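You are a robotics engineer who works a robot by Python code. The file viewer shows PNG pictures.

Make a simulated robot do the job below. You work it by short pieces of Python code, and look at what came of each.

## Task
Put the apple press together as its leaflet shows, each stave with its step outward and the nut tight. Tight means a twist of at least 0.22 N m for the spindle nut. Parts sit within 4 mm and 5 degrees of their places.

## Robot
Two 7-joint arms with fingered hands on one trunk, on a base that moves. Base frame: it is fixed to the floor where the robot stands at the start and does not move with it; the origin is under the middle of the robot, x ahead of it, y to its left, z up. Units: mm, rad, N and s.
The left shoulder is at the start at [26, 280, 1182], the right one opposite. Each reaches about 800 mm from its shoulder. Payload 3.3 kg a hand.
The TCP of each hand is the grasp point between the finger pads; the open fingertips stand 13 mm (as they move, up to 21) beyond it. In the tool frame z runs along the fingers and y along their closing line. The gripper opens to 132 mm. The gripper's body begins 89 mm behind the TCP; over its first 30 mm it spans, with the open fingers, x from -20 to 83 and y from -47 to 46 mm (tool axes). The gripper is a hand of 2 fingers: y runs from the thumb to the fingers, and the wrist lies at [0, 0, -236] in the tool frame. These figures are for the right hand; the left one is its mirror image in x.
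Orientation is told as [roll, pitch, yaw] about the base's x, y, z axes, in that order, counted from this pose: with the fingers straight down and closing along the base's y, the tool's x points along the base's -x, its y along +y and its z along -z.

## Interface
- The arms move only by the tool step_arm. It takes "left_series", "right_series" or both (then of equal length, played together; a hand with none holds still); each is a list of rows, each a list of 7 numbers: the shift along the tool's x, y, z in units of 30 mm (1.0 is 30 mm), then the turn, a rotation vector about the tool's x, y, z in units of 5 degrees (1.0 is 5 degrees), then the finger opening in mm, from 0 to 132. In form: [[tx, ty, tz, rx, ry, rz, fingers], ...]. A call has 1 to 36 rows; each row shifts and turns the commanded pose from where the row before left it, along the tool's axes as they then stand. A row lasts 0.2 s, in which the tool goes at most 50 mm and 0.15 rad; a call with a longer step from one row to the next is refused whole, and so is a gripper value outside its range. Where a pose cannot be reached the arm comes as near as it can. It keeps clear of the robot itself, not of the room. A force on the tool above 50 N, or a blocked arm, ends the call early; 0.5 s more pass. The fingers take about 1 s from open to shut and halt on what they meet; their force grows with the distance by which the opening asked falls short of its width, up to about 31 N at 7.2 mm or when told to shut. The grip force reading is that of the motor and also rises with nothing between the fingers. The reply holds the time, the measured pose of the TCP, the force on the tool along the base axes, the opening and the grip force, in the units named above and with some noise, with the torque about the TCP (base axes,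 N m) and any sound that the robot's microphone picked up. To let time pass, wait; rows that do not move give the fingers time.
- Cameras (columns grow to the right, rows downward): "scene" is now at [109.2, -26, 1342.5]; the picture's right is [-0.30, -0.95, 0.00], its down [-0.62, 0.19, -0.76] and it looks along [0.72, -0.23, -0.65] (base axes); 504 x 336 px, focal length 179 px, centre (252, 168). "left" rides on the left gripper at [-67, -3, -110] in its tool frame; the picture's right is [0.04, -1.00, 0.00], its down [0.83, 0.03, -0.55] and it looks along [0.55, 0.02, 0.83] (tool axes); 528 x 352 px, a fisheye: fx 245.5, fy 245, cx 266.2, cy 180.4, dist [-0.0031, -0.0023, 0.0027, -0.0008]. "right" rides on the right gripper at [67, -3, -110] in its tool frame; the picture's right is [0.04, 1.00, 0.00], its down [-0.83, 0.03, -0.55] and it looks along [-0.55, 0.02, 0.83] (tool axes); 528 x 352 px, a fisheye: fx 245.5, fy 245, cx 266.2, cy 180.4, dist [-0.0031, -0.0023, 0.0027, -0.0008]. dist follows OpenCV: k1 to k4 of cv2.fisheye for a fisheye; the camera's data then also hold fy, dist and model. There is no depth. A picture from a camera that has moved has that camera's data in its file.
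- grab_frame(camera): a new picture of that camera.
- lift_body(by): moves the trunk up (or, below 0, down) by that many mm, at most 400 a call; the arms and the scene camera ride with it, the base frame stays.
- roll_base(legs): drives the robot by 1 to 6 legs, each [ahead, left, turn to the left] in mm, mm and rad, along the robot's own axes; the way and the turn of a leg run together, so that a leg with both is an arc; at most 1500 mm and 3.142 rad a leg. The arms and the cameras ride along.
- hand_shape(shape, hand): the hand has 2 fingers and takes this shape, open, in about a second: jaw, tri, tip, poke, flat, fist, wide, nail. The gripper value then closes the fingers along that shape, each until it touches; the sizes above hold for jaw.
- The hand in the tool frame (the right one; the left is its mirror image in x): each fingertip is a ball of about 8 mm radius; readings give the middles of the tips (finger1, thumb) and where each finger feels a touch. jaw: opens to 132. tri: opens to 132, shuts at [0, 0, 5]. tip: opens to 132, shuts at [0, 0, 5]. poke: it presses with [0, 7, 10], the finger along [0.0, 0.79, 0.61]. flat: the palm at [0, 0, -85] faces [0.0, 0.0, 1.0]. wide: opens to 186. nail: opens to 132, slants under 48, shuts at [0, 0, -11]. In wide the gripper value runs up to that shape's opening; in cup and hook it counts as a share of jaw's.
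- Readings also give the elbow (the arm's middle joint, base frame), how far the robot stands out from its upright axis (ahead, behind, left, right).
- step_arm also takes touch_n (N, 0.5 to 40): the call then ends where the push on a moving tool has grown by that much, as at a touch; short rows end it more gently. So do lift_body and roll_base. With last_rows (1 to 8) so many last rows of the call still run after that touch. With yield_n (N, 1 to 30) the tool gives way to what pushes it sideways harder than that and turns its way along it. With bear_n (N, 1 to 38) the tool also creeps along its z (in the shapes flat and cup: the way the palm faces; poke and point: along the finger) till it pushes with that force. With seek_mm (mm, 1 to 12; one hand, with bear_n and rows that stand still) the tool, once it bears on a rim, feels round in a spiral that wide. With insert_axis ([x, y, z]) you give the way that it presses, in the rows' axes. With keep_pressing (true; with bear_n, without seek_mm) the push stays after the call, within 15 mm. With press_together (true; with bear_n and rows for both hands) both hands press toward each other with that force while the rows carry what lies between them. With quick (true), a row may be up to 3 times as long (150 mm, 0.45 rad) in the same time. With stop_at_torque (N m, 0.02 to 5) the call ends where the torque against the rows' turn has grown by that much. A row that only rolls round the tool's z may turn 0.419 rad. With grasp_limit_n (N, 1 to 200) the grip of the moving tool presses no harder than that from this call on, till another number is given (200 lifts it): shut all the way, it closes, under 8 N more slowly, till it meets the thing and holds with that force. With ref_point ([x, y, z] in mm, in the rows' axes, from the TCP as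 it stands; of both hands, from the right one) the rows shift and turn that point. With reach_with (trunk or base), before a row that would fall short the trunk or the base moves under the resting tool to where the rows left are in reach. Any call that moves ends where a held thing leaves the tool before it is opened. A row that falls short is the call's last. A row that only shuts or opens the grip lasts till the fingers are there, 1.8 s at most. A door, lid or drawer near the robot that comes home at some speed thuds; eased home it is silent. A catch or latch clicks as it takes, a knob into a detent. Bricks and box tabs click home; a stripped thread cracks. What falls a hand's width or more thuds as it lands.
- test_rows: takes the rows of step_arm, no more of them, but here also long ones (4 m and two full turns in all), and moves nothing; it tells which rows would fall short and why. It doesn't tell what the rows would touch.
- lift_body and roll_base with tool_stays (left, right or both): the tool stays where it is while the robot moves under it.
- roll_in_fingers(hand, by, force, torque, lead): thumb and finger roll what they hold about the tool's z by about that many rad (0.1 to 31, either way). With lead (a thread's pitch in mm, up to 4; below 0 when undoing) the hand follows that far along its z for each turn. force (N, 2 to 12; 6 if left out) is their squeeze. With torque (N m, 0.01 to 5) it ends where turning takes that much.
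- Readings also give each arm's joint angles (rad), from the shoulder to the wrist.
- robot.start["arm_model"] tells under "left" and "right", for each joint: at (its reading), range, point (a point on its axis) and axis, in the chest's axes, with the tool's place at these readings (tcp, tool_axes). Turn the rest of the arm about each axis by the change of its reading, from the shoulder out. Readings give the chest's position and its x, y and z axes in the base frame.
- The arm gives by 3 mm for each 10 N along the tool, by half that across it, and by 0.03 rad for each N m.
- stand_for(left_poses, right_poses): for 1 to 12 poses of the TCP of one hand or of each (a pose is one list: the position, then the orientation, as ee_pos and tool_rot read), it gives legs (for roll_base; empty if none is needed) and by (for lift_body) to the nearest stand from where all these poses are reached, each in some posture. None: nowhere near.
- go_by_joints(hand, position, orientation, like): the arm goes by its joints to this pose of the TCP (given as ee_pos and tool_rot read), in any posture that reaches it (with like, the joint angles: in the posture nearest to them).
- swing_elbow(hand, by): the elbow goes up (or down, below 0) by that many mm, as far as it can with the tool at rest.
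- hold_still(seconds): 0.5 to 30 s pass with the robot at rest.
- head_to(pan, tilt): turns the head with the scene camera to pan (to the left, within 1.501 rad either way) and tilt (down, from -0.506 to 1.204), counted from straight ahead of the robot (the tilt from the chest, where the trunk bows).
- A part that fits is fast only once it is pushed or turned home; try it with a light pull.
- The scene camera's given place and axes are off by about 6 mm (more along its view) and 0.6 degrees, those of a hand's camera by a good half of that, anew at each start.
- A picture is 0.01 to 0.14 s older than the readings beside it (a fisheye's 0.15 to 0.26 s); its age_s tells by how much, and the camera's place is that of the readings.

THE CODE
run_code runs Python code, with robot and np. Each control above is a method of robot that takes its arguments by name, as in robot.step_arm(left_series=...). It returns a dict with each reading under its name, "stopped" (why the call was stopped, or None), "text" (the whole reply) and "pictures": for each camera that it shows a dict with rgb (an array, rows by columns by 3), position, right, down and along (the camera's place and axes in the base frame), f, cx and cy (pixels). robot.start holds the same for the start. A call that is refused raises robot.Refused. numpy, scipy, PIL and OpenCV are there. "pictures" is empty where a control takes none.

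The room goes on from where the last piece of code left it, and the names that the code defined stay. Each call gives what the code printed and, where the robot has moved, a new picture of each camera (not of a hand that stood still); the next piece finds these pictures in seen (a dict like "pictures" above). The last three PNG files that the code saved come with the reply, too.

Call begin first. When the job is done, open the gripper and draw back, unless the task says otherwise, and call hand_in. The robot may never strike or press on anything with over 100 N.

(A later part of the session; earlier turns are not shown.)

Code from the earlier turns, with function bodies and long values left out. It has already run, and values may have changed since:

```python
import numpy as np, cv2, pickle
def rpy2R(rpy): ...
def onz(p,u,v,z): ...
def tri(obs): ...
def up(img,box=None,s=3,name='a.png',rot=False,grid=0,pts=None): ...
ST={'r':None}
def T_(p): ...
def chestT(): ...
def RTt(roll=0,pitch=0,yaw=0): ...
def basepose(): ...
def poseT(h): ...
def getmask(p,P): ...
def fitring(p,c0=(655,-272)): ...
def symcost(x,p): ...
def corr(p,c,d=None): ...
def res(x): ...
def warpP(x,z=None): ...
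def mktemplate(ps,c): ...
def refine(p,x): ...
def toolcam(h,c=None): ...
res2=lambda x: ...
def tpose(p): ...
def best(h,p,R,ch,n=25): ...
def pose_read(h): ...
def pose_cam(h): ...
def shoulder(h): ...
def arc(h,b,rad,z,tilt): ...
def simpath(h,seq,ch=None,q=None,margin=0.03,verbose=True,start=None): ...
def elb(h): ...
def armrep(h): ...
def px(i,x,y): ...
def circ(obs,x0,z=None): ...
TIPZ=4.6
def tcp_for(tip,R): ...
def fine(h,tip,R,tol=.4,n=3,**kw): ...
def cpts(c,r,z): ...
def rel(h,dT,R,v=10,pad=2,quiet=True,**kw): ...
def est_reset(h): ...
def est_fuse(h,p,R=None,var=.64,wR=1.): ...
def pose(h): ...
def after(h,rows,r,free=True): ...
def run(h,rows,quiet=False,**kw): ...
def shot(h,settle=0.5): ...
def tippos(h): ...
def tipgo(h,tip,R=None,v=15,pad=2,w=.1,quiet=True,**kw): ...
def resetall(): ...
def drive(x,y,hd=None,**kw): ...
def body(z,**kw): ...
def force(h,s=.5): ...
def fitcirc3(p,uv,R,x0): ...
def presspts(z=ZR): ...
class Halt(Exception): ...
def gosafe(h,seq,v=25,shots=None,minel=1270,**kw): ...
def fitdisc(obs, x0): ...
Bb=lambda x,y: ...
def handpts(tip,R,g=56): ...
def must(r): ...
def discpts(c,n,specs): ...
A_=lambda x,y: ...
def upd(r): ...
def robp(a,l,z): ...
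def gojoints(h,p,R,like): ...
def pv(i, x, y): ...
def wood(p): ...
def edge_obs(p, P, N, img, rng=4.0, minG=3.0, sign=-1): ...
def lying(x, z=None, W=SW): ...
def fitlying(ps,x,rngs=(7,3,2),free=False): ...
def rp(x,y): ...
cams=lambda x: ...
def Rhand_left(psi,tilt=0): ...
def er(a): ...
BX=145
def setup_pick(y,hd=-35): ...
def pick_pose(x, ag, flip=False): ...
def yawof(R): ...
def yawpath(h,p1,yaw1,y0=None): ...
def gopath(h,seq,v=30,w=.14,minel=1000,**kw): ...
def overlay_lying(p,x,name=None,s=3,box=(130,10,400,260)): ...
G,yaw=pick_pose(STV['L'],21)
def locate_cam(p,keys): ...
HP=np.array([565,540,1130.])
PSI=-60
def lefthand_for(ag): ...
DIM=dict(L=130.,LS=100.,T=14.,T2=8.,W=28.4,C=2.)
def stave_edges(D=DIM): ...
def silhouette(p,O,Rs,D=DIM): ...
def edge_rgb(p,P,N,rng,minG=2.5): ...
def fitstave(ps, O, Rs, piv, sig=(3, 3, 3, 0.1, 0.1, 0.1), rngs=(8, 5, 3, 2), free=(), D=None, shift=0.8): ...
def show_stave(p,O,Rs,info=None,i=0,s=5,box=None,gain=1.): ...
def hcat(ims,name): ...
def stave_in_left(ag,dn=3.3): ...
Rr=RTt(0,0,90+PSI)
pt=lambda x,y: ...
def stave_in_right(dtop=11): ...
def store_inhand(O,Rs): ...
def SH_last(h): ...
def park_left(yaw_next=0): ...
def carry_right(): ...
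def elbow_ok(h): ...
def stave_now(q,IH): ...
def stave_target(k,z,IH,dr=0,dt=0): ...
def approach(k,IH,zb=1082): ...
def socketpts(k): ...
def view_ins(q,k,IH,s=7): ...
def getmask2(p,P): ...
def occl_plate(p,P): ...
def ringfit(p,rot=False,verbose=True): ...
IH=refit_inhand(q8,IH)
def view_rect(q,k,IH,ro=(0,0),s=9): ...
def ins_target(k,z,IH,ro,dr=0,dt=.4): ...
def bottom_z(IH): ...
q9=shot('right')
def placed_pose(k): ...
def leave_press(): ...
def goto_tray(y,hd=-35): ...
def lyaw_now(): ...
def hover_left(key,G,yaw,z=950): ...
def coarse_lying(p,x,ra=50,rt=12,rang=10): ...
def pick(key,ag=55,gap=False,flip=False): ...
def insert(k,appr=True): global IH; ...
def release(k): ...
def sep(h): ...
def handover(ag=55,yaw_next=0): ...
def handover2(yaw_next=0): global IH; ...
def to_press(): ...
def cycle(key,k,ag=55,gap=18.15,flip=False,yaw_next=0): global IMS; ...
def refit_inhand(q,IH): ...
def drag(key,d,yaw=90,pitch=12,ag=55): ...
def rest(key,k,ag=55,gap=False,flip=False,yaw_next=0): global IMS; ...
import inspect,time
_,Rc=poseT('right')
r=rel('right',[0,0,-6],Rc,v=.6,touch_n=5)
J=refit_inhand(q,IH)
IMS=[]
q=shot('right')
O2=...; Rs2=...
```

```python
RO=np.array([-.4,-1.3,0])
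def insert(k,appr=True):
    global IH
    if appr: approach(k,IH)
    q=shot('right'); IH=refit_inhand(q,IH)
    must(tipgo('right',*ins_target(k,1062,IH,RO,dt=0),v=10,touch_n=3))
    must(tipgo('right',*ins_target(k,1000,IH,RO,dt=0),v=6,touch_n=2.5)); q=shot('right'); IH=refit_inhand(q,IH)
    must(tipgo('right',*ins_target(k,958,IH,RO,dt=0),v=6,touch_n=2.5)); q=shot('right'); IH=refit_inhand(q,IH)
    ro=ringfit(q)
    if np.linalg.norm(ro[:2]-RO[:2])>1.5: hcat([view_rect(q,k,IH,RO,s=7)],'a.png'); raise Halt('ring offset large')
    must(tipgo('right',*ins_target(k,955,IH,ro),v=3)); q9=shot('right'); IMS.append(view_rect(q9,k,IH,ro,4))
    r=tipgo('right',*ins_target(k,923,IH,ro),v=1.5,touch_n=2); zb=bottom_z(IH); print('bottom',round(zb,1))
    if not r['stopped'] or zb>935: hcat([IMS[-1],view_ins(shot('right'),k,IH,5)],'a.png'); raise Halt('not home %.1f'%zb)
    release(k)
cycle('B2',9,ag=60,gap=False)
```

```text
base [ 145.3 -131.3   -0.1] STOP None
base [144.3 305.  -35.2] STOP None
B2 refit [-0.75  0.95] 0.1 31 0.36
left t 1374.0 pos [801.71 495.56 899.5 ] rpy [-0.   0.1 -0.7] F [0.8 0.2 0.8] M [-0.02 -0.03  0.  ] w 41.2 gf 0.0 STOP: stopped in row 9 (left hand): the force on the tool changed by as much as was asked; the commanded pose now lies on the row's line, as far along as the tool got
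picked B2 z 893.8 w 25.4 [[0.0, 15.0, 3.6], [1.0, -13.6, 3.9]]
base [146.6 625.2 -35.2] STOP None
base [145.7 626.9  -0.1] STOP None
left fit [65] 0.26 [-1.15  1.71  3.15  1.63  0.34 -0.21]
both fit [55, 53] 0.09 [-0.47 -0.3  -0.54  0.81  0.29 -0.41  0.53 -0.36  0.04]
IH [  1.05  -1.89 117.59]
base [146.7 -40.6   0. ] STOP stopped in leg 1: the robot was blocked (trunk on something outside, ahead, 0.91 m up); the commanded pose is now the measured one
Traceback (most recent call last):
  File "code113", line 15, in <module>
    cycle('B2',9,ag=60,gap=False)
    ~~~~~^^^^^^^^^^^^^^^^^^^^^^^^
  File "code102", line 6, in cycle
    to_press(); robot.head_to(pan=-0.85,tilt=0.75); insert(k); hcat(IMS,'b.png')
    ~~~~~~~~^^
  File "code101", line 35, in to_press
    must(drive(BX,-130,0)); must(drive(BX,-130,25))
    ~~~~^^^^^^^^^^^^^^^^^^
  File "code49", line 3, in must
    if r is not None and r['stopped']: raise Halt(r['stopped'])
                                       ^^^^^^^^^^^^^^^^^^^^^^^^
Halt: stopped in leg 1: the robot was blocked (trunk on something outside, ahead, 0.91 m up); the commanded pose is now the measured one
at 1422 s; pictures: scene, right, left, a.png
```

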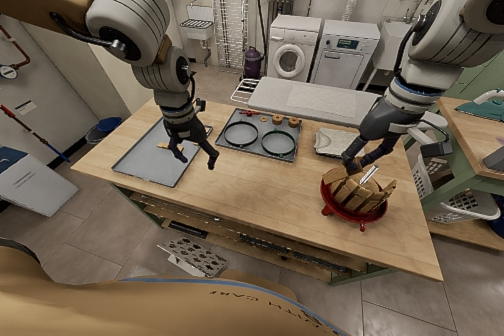

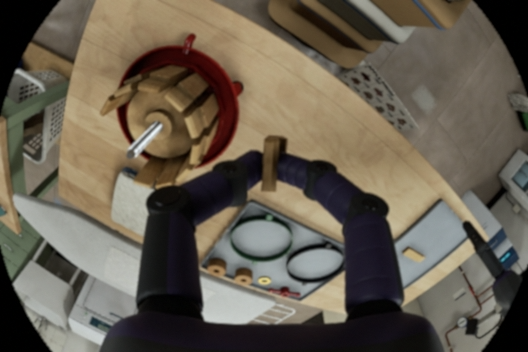

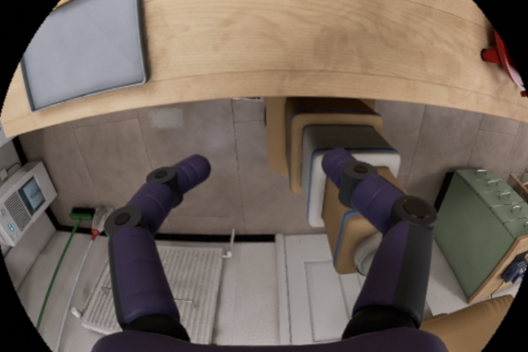

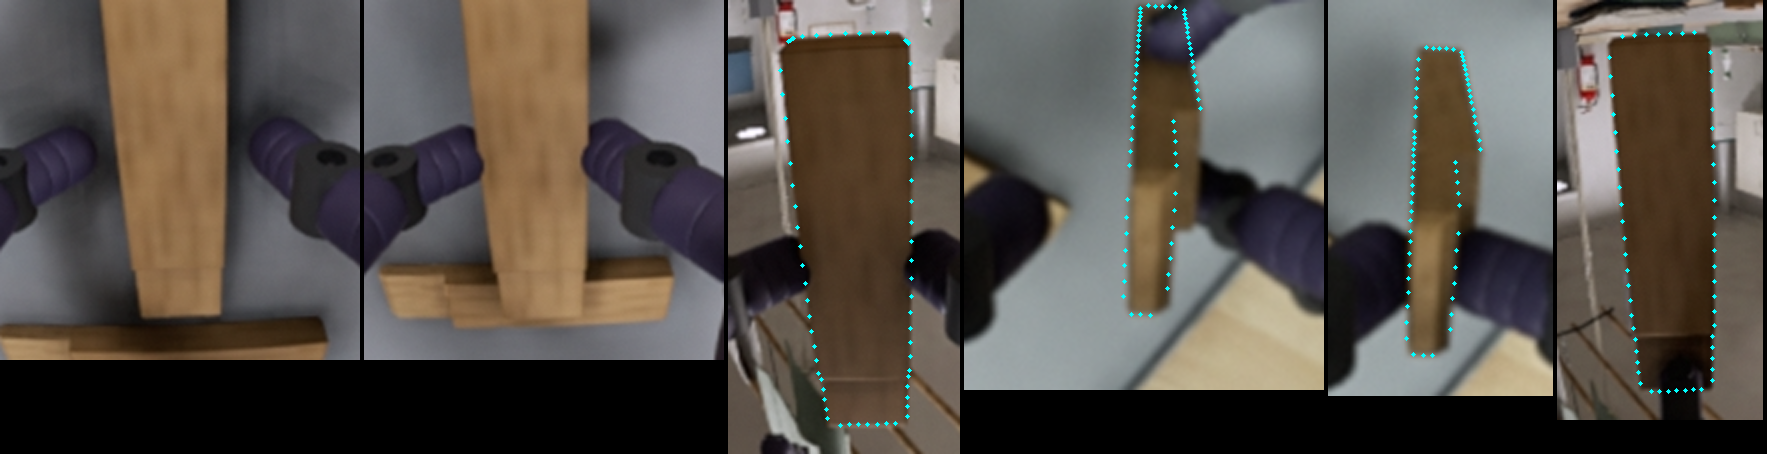

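```python
r=ST['r']
print(r['text'][:3000])
print(basepose(),chestT() if False else '')
armrep('right'); armrep('left')
ps=robot.grab_frame(camera='scene')['pictures']['scene']
from PIL import Image
Image.fromarray(ps['rgb']).resize((1512,1008),Image.BICUBIC).save('a.png')
```

```text
time_s: 1422.2
left_ee_pos: [527.6, 70.4, 1132.2]
left_tool_rot: [0.002, 0.003, -0.239]
left_contact_force: [1.1, 0.0, 0.3]
left_moment: [0.04, -0.02, -0.02]
left_width: 59.7
left_gripper_force: 0.0
left_shape: jaw
left_fingertips: [[0.3, 38.8, 5.2], [0.6, -38.3, 4.8]]
left_joint angles: [2.229, 0.522, -2.183, 2.073, -1.084, 0.37, -1.669]
left_elbow: [461.1, 256.9, 1513.4]
right_ee_pos: [479.5, -298.3, 1204.3]
right_tool_rot: [-0.002, -0.003, 0.287]
right_contact_force: [1.3, 0.3, -1.0]
right_moment: [0.01, 0.01, 0.0]
right_width: 9.7
right_gripper_force: 20.2
right_shape: jaw
right_fingertips: [[-0.4, 7.0, 1.7], [0.1, -8.4, 2.9]]
right_touch: [[0.1, 3.5, 2.2], [0.1, -3.8, 1.6]]
right_joint angles: [2.255, 0.157, -2.004, 1.642, -1.21, 0.641, 0.925]
right_elbow: [307.4, -430.0, 1536.3]
the trunk leant on something, up to 6 N
trunk travel left (down, up): [-645.0, 116.0]
robot x, y, heading: [132.6, -74.7, -0.244]
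stands out: [439.0, 306.0, 476.0, 364.0]
chest position: [138.6, -81.5, 1361.7]
chest axes: [[0.9706, -0.2405, -0.0059], [0.2405, 0.9706, 0.0004], [0.0056, -0.0018, 1.0]]
head pan, tilt: [0.3, 0.901]
heard: thud, thud
stops so far: 1
stopped in leg 1: the robot was blocked (trunk on something outside, ahead, 0.91 m up); the commanded pose is now the measured one
(np.float64(146.67826070956684), np.float64(-40.59972703376637), np.float64(0.006144642944139898)) 
   q [ 2.25  0.16 -2.    1.64 -1.21  0.64  0.93] elbow [ 402. -343. 1536.] chest z 1361.7
   q [ 2.23  0.52 -2.18  2.07 -1.08  0.37 -1.67] elbow [ 386.  360. 1513.] chest z 1361.7
at 1422 s; pictures: a.png
```

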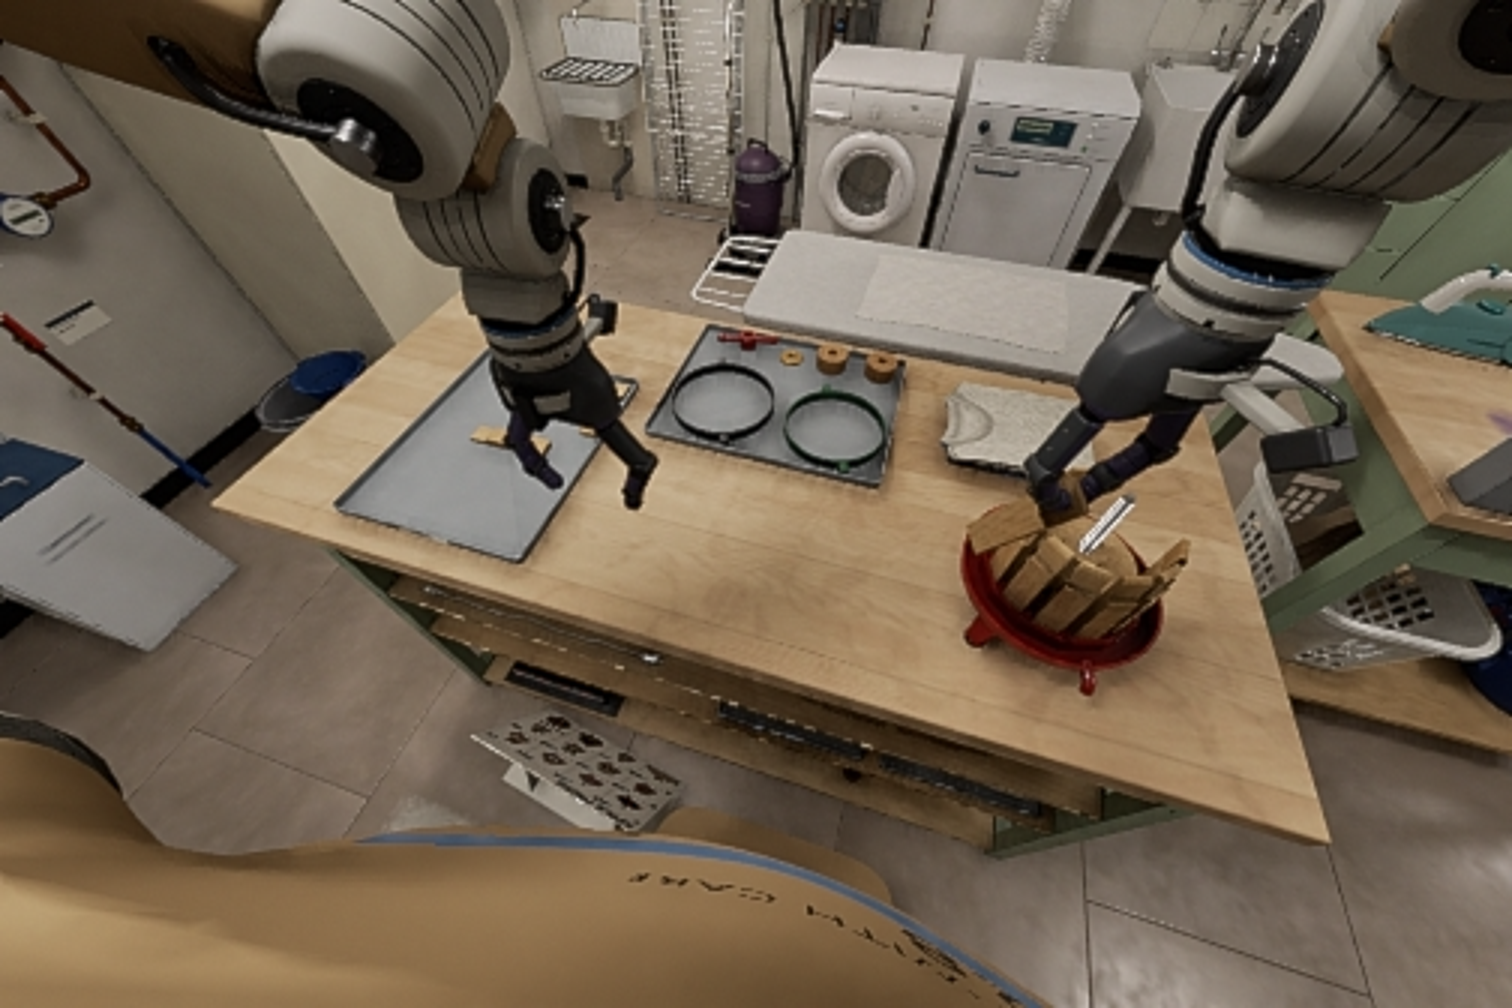

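```python
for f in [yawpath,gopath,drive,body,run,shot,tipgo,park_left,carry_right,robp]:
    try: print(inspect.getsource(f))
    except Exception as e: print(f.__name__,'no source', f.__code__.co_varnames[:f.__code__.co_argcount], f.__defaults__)
h=np.radians(-35.2); b=np.array([144.3,305.]); tgt=b+400*np.array([np.cos(h),np.sin(h)])+130*np.array([-np.sin(h),np.cos(h)]); print('left hand went from (801,495,1000) to',tgt,1090)
must(drive(20,-80,0)); robot.head_to(pan=0.5,tilt=1.1)
ps=robot.grab_frame(camera='scene')['pictures']['scene']
Image.fromarray(ps['rgb']).resize((1512,1008),Image.BICUBIC).save('a.png')
```

```text
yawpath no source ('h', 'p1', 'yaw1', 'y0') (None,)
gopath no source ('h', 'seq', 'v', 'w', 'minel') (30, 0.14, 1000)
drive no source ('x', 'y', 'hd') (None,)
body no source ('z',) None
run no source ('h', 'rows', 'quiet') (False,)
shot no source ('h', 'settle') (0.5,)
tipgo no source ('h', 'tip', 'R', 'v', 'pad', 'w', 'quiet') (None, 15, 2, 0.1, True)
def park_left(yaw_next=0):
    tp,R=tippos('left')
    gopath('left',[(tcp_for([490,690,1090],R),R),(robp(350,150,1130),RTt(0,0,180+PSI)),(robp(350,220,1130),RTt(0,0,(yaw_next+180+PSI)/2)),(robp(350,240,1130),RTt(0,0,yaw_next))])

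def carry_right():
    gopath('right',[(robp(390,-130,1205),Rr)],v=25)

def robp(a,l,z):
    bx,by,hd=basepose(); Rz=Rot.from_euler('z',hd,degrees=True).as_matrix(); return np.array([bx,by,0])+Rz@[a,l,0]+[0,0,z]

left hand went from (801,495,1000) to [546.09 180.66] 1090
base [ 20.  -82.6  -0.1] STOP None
at 1425 s; pictures: scene, right, left, a.png
```

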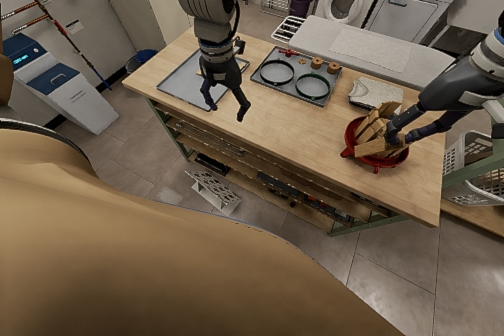

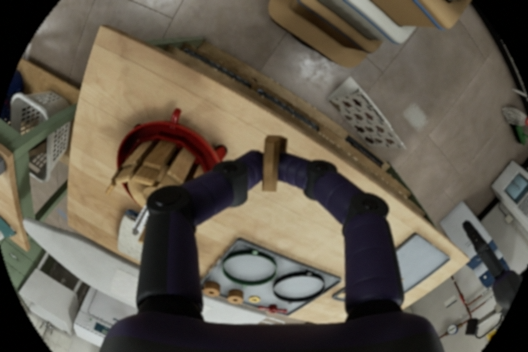

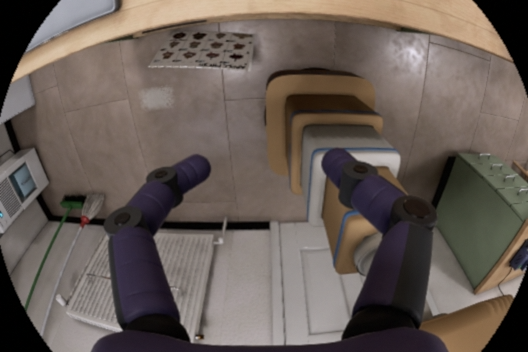

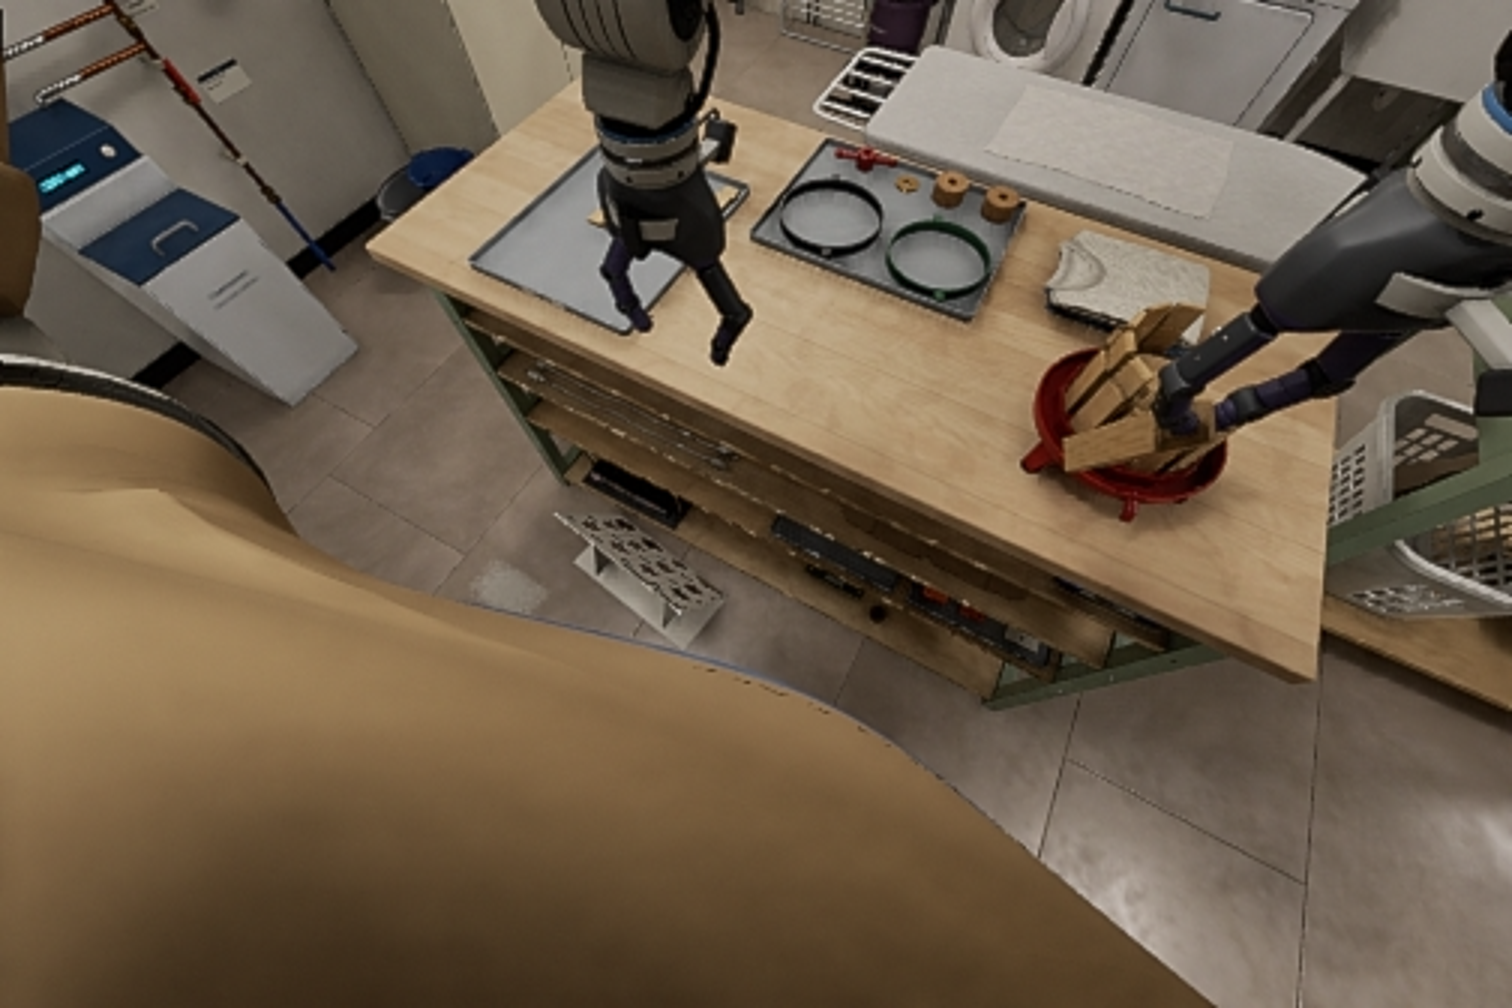

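```python
pl=shot('left')
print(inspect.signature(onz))
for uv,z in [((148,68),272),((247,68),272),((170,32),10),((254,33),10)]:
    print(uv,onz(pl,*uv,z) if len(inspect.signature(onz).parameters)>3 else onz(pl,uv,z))
hcat([up(pl,(120,0,300,120),6,None)],'a.png')
```

```text
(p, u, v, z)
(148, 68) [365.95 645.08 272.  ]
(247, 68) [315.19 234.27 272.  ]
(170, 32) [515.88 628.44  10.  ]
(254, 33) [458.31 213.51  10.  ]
at 1426 s; pictures: scene, a.png
```

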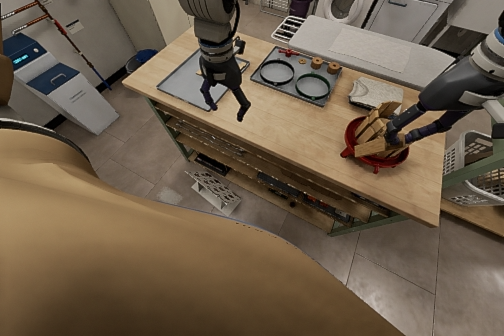

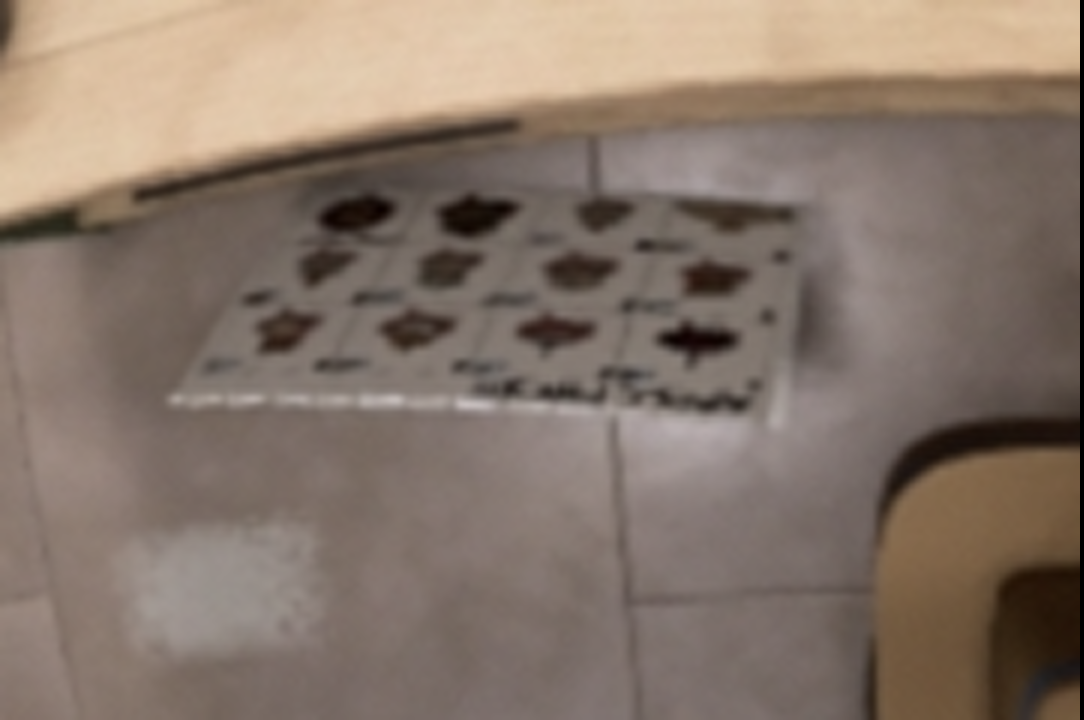

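```python
must(drive(20,-185,0)); must(drive(20,-185,25)); must(drive(BX,-185,25))
robot.head_to(pan=-0.75,tilt=0.75); print(sep('right'),poseT('right')[0])
IMS=[]; insert(9); hcat(IMS,'b.png')
```

```text
base [  22.7 -190.5   -0.1] STOP None
base [  18.8 -179.3   25.1] STOP None
base [ 141.9 -187.3   25.1] STOP None
16.0 [ 550.38 -136.38 1204.5 ]
inhand [47] 0.61 d [-1.48  0.83 -0.07 -1.46 -0.9   0.08] o [  0.68  -4.08 117.55]
inhand [41] 0.55 d [-0.74  0.04  0.   -1.13  2.03 -0.93] o [  5.7   -6.27 117.35]
inhand [44] 0.72 d [ 0.02 -1.39 -0.01 -0.44  1.16  0.03] o [  8.1   -8.51 117.13]
ring offset [ 0.71 -1.98] rot deg -0.0 n 4939 rms 0.268
right t 1452.1 pos [ 676.05 -354.86 1052.3 ] rpy [   2.2   -3.1 -163.9] F [ 0.8 -1.7  0.3] M [-0.    0.01  0.04] w 7.8 gf 19.7 STOP: stopped in row 19 (right hand): the force on the tool changed by as much as was asked; the commanded pose now lies on the row's line, as far along as the tool got
bottom 930.1
press [ 0.77 -1.24  2.7 ]
at 1458 s; pictures: scene, right, left, b.png
```

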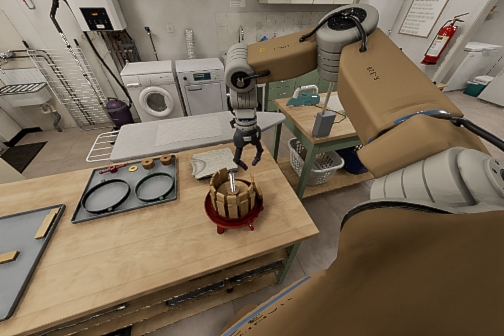

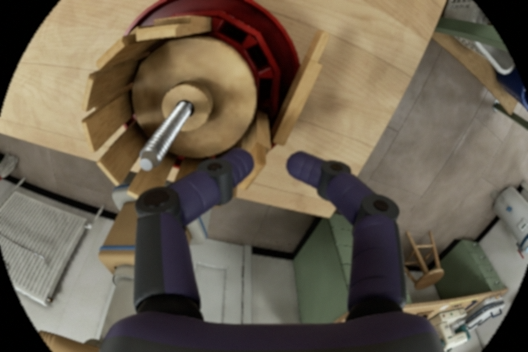

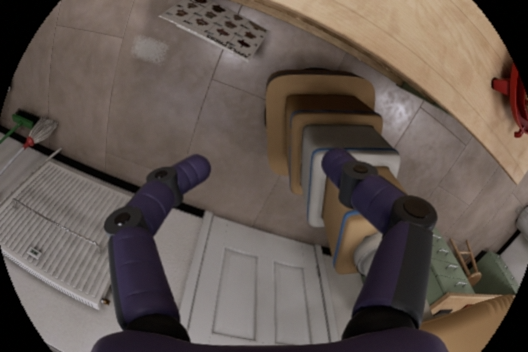

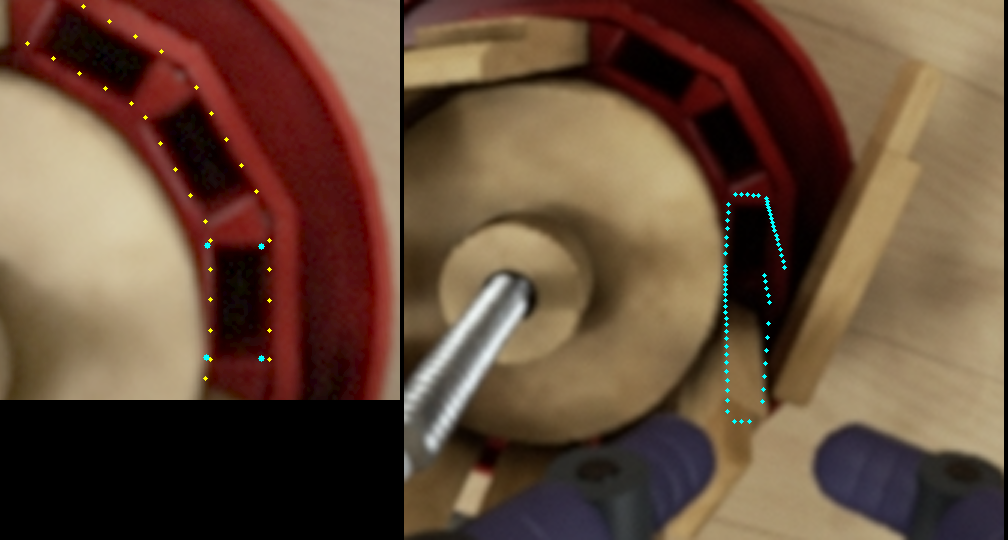

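```python
p0,R0=poseT('right'); print(p0,yawof(R0))
V=[shot('right')]
gopath('right',[(np.array([690,-385,1150.]),RTt(0,0,195))],v=15); V.append(shot('right'))
gopath('right',[(np.array([690,-440,1130.]),RTt(0,0,150))],v=15); V.append(shot('right'))
gopath('right',[(np.array([720,-440,1110.]),RTt(0,0,100))],v=15); V.append(shot('right'))
hcat([up(v,(130,0,400,230),3,None) for v in V[1:3]],'a.png'); hcat([up(V[3],(100,0,430,260),3,None)],'b.png'); hcat([up(q9,(130,0,400,230),3,None)],'c.png') if 'q9' in globals() and False else None
```

```text
[ 676.24 -354.19 1096.98] -163.98300259349003
at 1468 s; pictures: scene, right, a.png, b.png
```

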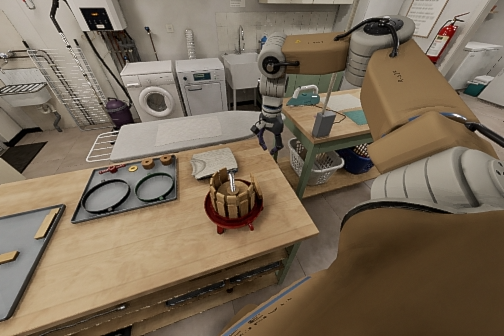

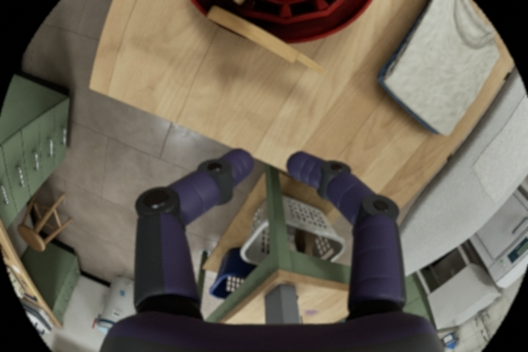

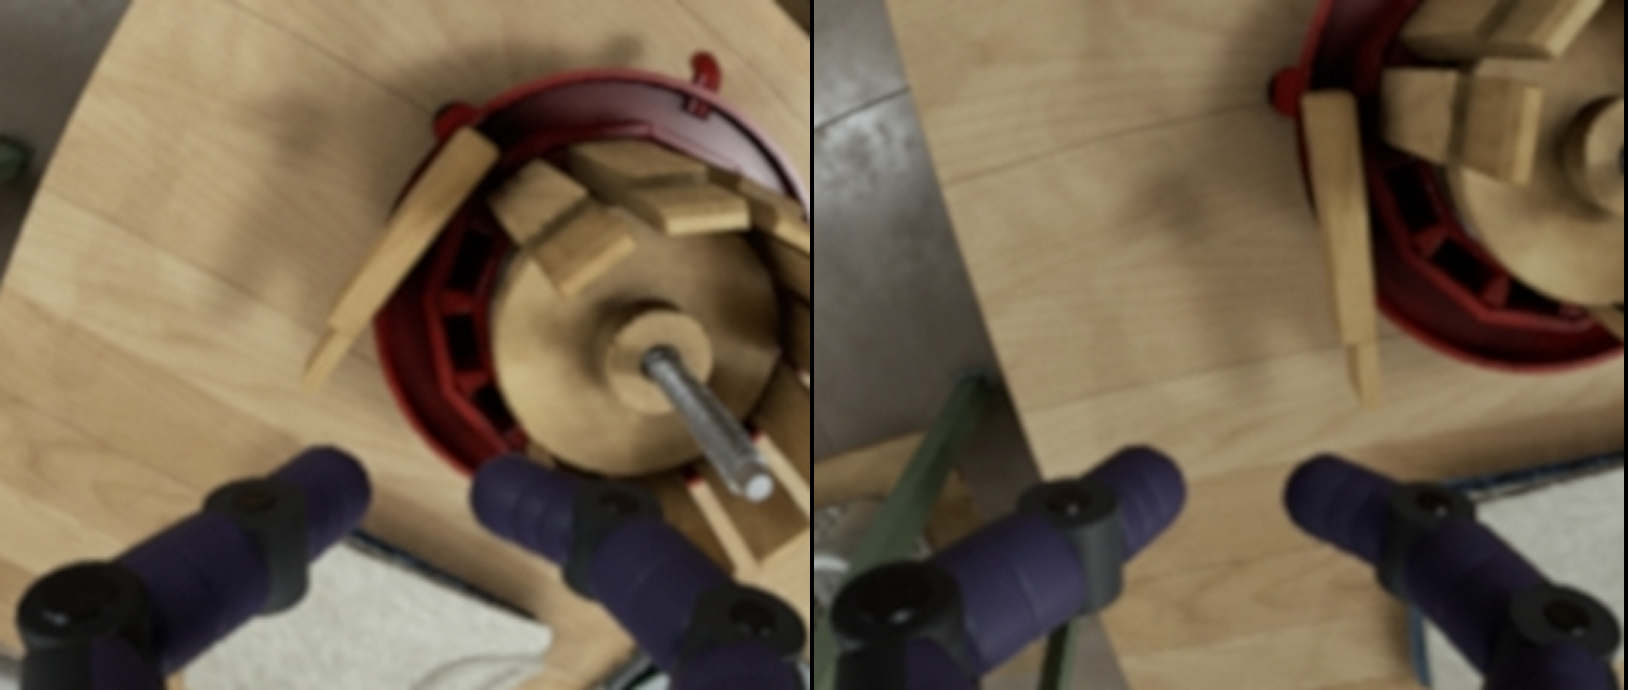

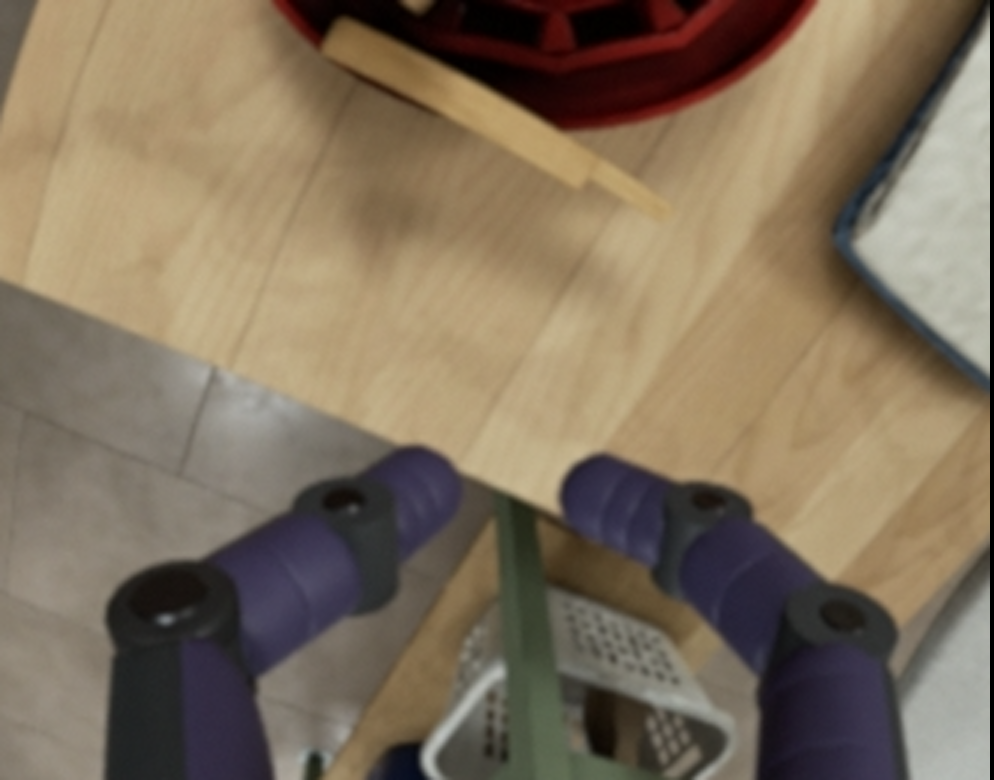

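```python
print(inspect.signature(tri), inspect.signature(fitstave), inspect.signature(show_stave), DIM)
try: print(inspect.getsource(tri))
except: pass
top=tri([(V[0],322,32),(V[1],234,128.3),(V[2],314.7,135),(V[3],322.7,69.3)])
foot=tri([(V[0],279,143),(V[1],290.3,46),(V[2],301.3,30.7),(V[3],211,11.7)])
print(top,foot)
hcat([up(V[0],(240,10,350,170),6,None)],'a.png')
```

```text
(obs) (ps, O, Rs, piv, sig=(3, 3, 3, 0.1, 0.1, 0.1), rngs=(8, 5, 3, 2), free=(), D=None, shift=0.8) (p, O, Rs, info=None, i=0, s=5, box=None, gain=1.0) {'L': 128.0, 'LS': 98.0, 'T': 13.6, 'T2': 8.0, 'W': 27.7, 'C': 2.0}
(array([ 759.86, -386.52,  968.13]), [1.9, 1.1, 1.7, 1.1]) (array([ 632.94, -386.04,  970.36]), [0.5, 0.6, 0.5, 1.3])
at 1468 s; pictures: a.png
```

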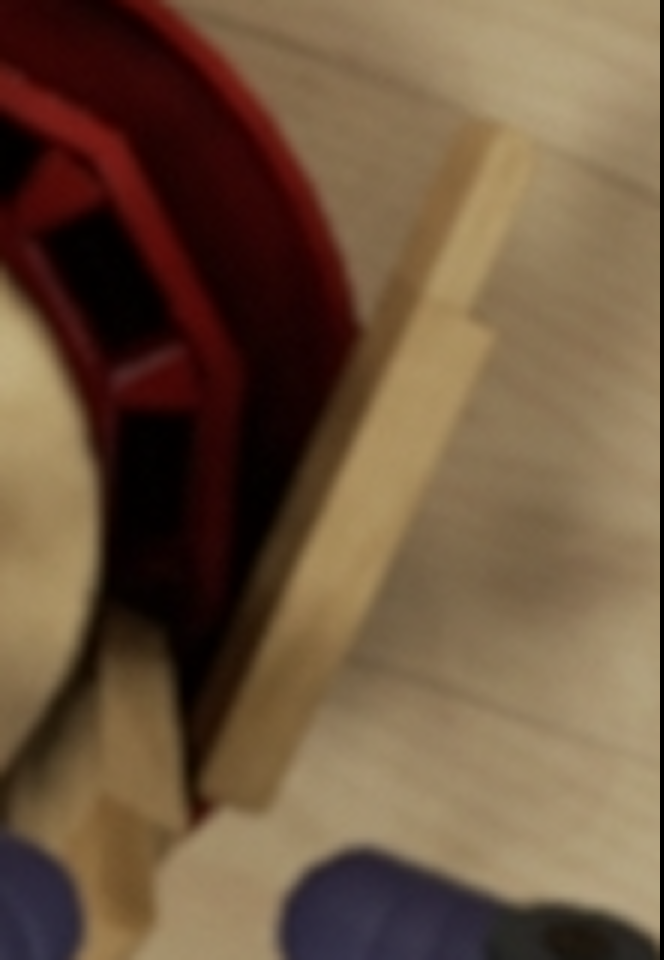

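```python
a_=np.array([1.,0,-.015]); a_/=np.linalg.norm(a_); n_=np.array([0,-1.,0]); Rs0=np.array([np.cross(n_,a_),n_,a_]).T
O0=np.array([633,-379.5,957.])
O1,Rs1,info=fitstave(V,O0,Rs0,np.array([0,7,64.]),sig=(3,3,3,.1,.1,.2))
print(O1,Rs1.round(3),info['n'],info['med'])
hcat([show_stave(V[i],O1,Rs1,info,i,4) for i in range(4)],'a.png')
print(HP,PSI,BX,TIPZ,yawof(Rr)); print(Rhand_left(PSI).round(2))
print([j['range'] for j in robot.start['arm_model']['left']['joints']] if 'joints' in robot.start['arm_model']['left'] else robot.start['arm_model']['left'])
```

```text
[ 632.81 -376.79  963.28] [[ 0.01 -0.05  1.  ]
 [ 0.   -1.   -0.05]
 [ 1.    0.   -0.01]] [66, 64, 66, 66] 0.1861664230932969
[ 565.  540. 1130.] -60 145 4.6 29.999999999999996
[[ 0.   -0.87  0.5 ]
 [ 0.   -0.5  -0.87]
 [ 1.    0.    0.  ]]
{'at': [2.52444, 0.01553, -2.3719, 1.13795, -1.45176, 1.12329, -2.35777], 'range': [[-1.15192, 2.96706], [-0.40143, 2.56563], [-2.56563, 2.56563], [0.03491, 2.51327], [-1.46608, 1.46608], [-2.00713, 2.00713], [-3.00197, 3.00197]], 'point': [[15.6, 213.8, 0.9], [15.6, 279.8, 1.0], [65.9, 281.1, 72.4], [200.1, 264.6, 227.6], [362.3, 149.4, 248.5], [408.4, 194.6, 219.5], [410.3, 194.7, 164.6]], 'axis': [[0.0, -1.0, -0.0003], [-0.8177, -0.0002, 0.5757], [-0.5756, -0.0152, -0.8176], [0.5626, 0.7182, -0.4095], [-0.2736, -0.3056, -0.912], [-0.7078, 0.706, -0.0242], [-0.0351, -0.001, 0.9994]], 'slides': [False, False, False, False, False, False, False], 'tcp': [416.7, 194.9, -16.7], 'tool_axes': [[-0.9994, 0.0, -0.0351], [0.0, 1.0, 0.001], [0.0351, 0.001, -0.9994]]}
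at 1468 s; pictures: a.png
```

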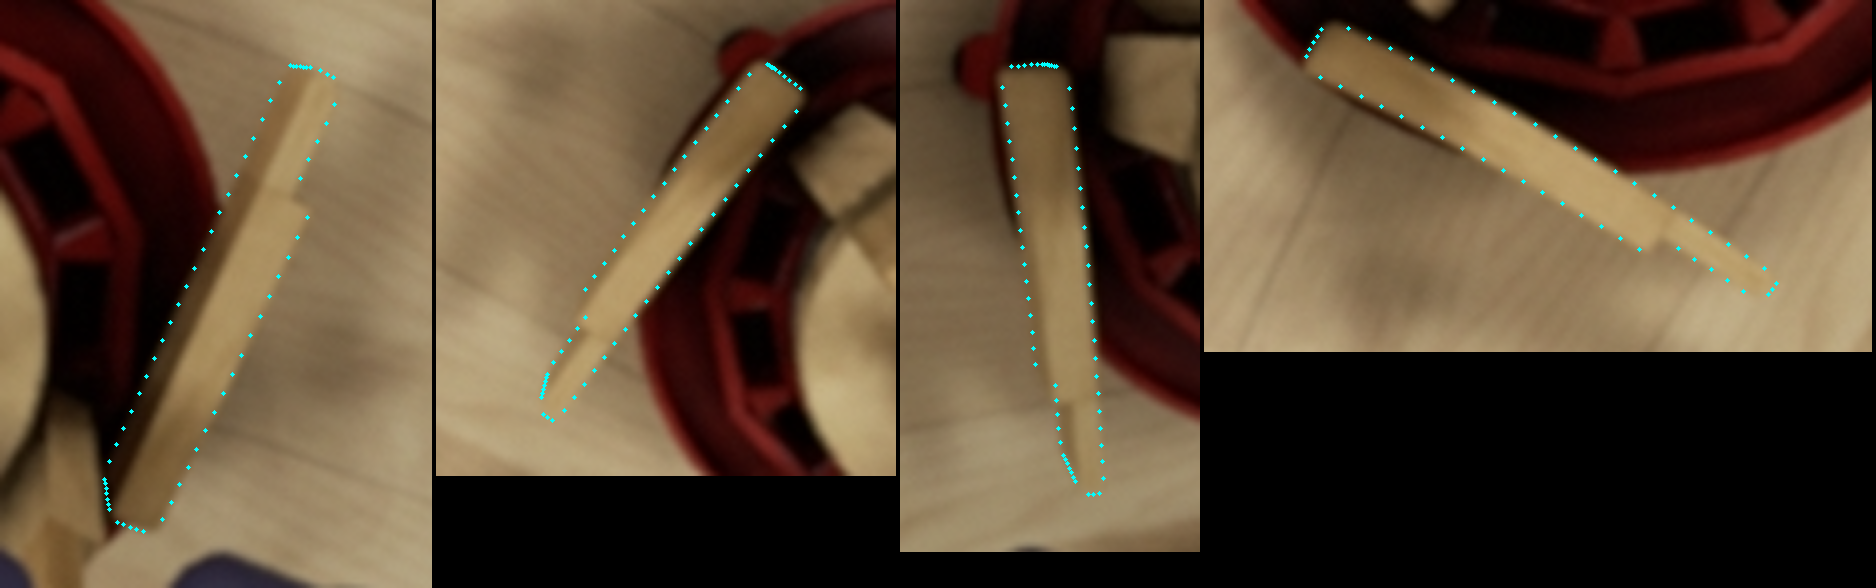

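```python
p,R=poseT('right')
gopath('right',[(np.r_[p[:2],1205],R)],v=25)
hd=basepose()[2]; q7_=ST['r']['right_joint angles'][6]; y0=yawof(R); y0+=360*np.round((hd+(1.0-q7_)*57.3-y0)/360); print(y0)
gopath('right',yawpath('right',robp(390,-130,1205),hd+30,y0)); elbow_ok('right')
must(drive(100,-260,25)); must(drive(100,-260,0)); must(drive(BX,-560,0)); robot.head_to(pan=0.3,tilt=0.8)
SO,SR=O1.copy(),Rs1.copy()
G=SO+SR@[0,6.8,62]; print(G)
gopath('left',[(robp(370,240,1160),RTt(0,0,0))])
gopath('left',yawpath('left',[G[0],G[1]-20,1160],177,lyaw_now())); armrep('left')
pl=shot('left'); O2,Rs2,info=fitstave([pl],SO,SR,np.array([0,7,64.]),sig=(.5,3,3,.01,.01,.01),rngs=(6,4,2)); print(O2-SO,info['n'],info['med'])
hcat([show_stave(pl,O2,Rs2,info,0,5)],'a.png')
```

```text
-63.8873629315581
Traceback (most recent call last):
  File "code121", line 4, in <module>
    gopath('right',yawpath('right',robp(390,-130,1205),hd+30,y0)); elbow_ok('right')
    ~~~~~~^^^^^^^^^^^^^^^^^^^^^^^^^^^^^^^^^^^^^^^^^^^^^^^^^^^^^^^
Halt: NOT REACHABLE right hand would fall short: row 2, 3, 4, 5, 6 (row 2: joint 3, 5 at its end (1 is at the shoulder); short by 19.0 mm and 0.105 rad; no clear posture reaches the last pose from here; it does with the base 0.0 mm ahead and -200.0 to the left; it does with the tool turned by [-0.401, -0.349, -0.017] rad about the base axes; with reach_with the robot looks for a place from which the rows are in reach)
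at 1470 s; pictures: scene, right
```

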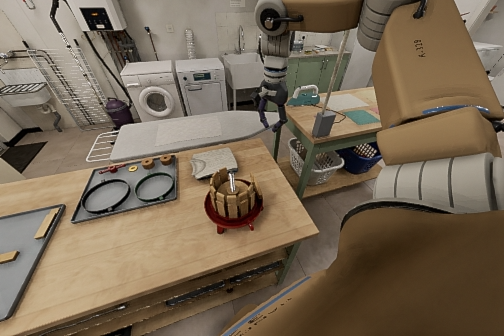

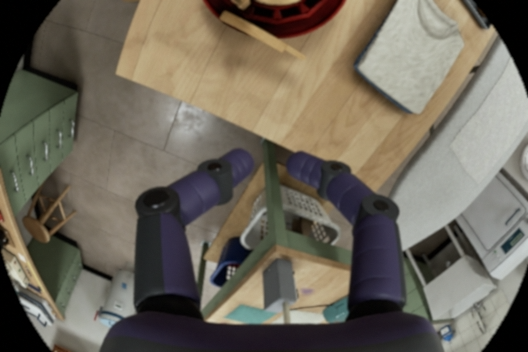

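```python
import types,builtins
def gnames(c):
    s=set(c.co_names)
    for k in c.co_consts:
        if isinstance(k,types.CodeType): s|=gnames(k)
    return s
use={}
for nm,fn in list(globals().items()):
    if isinstance(fn,types.FunctionType):
        for g_ in gnames(fn.__code__):
            if g_ in globals() and not isinstance(globals()[g_],(types.FunctionType,types.ModuleType,type)): use.setdefault(g_,[]).append(nm)
for g_,v_ in sorted(use.items()): print(g_,v_[:7],str(globals()[g_])[:70].replace('\n',' ') if not isinstance(globals()[g_],(dict,list)) else '')
```

```text
A12 ['res'] [0.   0.52 1.05 1.57 2.09 2.62 3.14 3.67 4.19 4.71 5.24 5.76]
ALPHA ['stave_target', 'approach', 'socketpts', 'view_rect', 'placed_pose'] 
AM ['fk', 'ik'] 
BX ['setup_pick', 'leave_press', 'goto_tray', 'handover', 'to_press'] 145
CAL ['shot', 'toolcam'] 
CAMT ['leafpose'] 
DIM ['fitstave', 'stave_in_right', 'stave_target', 'view_rect', 'placed_pose'] 
DONE ['release'] 
EST ['pose', 'shot', 'est_reset', 'est_fuse', 'after'] 
FRESH ['shot', 'after', 'resetall', 'gojoints'] 
GR ['path_rows', 'run', 'fine', 'rel', 'tipgo', 'gopath'] 
HP ['lefthand_for', 'handover', 'handover2'] [ 565.  540. 1130.]
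IH ['insert', 'handover2'] 
IMS ['drag', 'pick', 'handover', 'insert', 'release', 'handover2', 'cycle'] 
LP ['leafshot', 'panel'] 
LRAW ['cams'] 
MNT ['shot', 'toolcam', 'tpose'] 
OBS ['res'] 
PSI ['lefthand_for', 'park_left', 'handover', 'handover2'] -60
R0 ['rpy2R', 'R2rpy'] [[ 0.96  0.28 -0.04]  [ 0.28 -0.96 -0.05]  [-0.05  0.04 -1.  ]]
RO ['insert'] [-0.4 -1.3  0. ]
RS ['pv'] 
RS_ ['stave_target', 'socketpts', 'view_rect', 'placed_pose'] 72.8
Rr ['carry_right', 'handover'] [[-0.87 -0.5   0.  ]  [-0.5   0.87  0.  ]  [ 0.    0.   -1.  ]]
SH ['shot', 'res', 'toolcam', 'SH_last'] 
SL ['lefthand_for', 'handover'] 128.0
SP ['presspts', 'stave_target', 'approach', 'socketpts', 'occl_plate', 'ringfit', 'view_rect'] [ 660.4 -283.8]
ST ['upd', 'chestT', 'ik', 'basepose', 'body', 'pose_read', 'simpath'] 
STV ['locate_cam', 'hover_left', 'drag', 'pick', 'cycle'] 
SW ['fitlying', 'overlay_lying', 'locate_cam'] 28.9
T ['R2rpy', 'camR', 'ray', 'rows_between', 'rep', 'B_', 'fk'] [[-0.16 -0.14 -0.13 ... -0.14 -0.16 -0.17]  [-0.05 -0.04 -0.02 ... -0.
TIPZ ['tcp_for', 'tippos', 'stave_now', 'approach', 'refit_inhand', 'handover2'] 4.6
TR ['rep', 'B_', 'T_', 'RT', 'chestT', 'mT', 'poseT'] [[ 0.97  0.24  0.  ]  [-0.24  0.97 -0.  ]  [-0.    0.    1.  ]]
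TS ['px'] 
TT ['fitring', 'refine', 'ringfit'] [[-0.16 -0.14 -0.13 ... -0.14 -0.16 -0.17]  [-0.05 -0.04 -0.02 ... -0.
ZR ['warpP', 'socketpts', 'ringfit', 'view_rect'] 949.3
ZT ['lying', 'fitlying', 'overlay_lying', 'locate_cam', 'coarse_lying'] 896.0
aa ['warpP', 'ringfit'] [[0.   0.01 0.03 ... 6.24 6.26 6.27]  [0.   0.01 0.03 ... 6.24 6.26 6.
b0 ['pt'] (236, 66)
e0 ['Bb'] 
g3 ['A_'] 
h0 ['hc'] 
l1 ['c_'] 
log ['norm_'] 
r_ ['ik', 'res2', 'fitlying', 'cams', 'locate_cam', 'fitstave', 'stave_target'] 
robot ['run', 'test', 'still', 'snap', 'drive', 'body', 'chk'] <__main__.Robot object at 0x7f3bc17b8980>
rr ['symcost', 'warpP', 'mktemplate', 'ringfit'] [[56.   56.   56.   ... 56.   56.   56.  ]  [56.75 56.75 56.75 ... 56.
s0 ['sc'] 
s1 ['b_'] 
th ['cpts'] [0.   0.35 0.7  1.05 1.4  1.75 2.09 2.44 2.79 3.14 3.49 3.84 4.19 4.54
tipobs ['res2'] [[389.5 168.5]  [146.  161. ]]
tips ['res2'] [[  0.   73.8   4.7]  [  0.3 -73.9   5.3]]
x ['fitring', 'refine', 'circ', 'fitdisc', 'fitlying', 'locate_cam', 'fitstave'] [ 0.57  1.14  2.97  0.01 -0.   -0.    0.56 -0.38  0.58 -0.2  -1.22 -0.
at 1470 s; pictures: none, as the robot has not moved
```

```python
print('est before',poseT('right')[0],yawof(poseT('right')[1]))
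R0=np.diag([-1.,1,-1])
print(RTt(0,0,30).round(3),Rr.round(3))
r=ST['r']; print(T_(r['right_ee_pos']),r['right_tool_rot'],np.degrees(r['right_tool_rot'][2]+0.243)); armrep('right')
print('est after',poseT('right')[0],yawof(poseT('right')[1]))
for v in V: print(v['tcp'].round(1),yawof(v['Rt']),v['Rt'][:,2].round(3))
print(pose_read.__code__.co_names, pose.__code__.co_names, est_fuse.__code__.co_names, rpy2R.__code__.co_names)
```

```text
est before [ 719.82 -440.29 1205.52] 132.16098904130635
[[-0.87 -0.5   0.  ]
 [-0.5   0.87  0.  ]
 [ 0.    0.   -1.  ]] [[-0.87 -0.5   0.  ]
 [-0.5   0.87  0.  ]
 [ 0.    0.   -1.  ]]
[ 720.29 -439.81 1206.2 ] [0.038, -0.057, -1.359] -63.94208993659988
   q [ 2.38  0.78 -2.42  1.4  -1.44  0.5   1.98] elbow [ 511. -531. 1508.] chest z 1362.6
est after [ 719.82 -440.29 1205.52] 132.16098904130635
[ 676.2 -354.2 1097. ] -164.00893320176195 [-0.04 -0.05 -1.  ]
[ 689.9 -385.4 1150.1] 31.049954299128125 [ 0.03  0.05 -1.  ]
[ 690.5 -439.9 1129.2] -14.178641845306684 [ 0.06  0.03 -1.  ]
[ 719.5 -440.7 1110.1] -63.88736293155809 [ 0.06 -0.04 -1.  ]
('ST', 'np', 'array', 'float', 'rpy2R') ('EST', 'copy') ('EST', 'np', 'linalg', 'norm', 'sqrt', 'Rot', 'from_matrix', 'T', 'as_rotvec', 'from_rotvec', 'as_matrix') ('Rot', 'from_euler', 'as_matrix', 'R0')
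at 1470 s; pictures: none, as the robot has not moved
```

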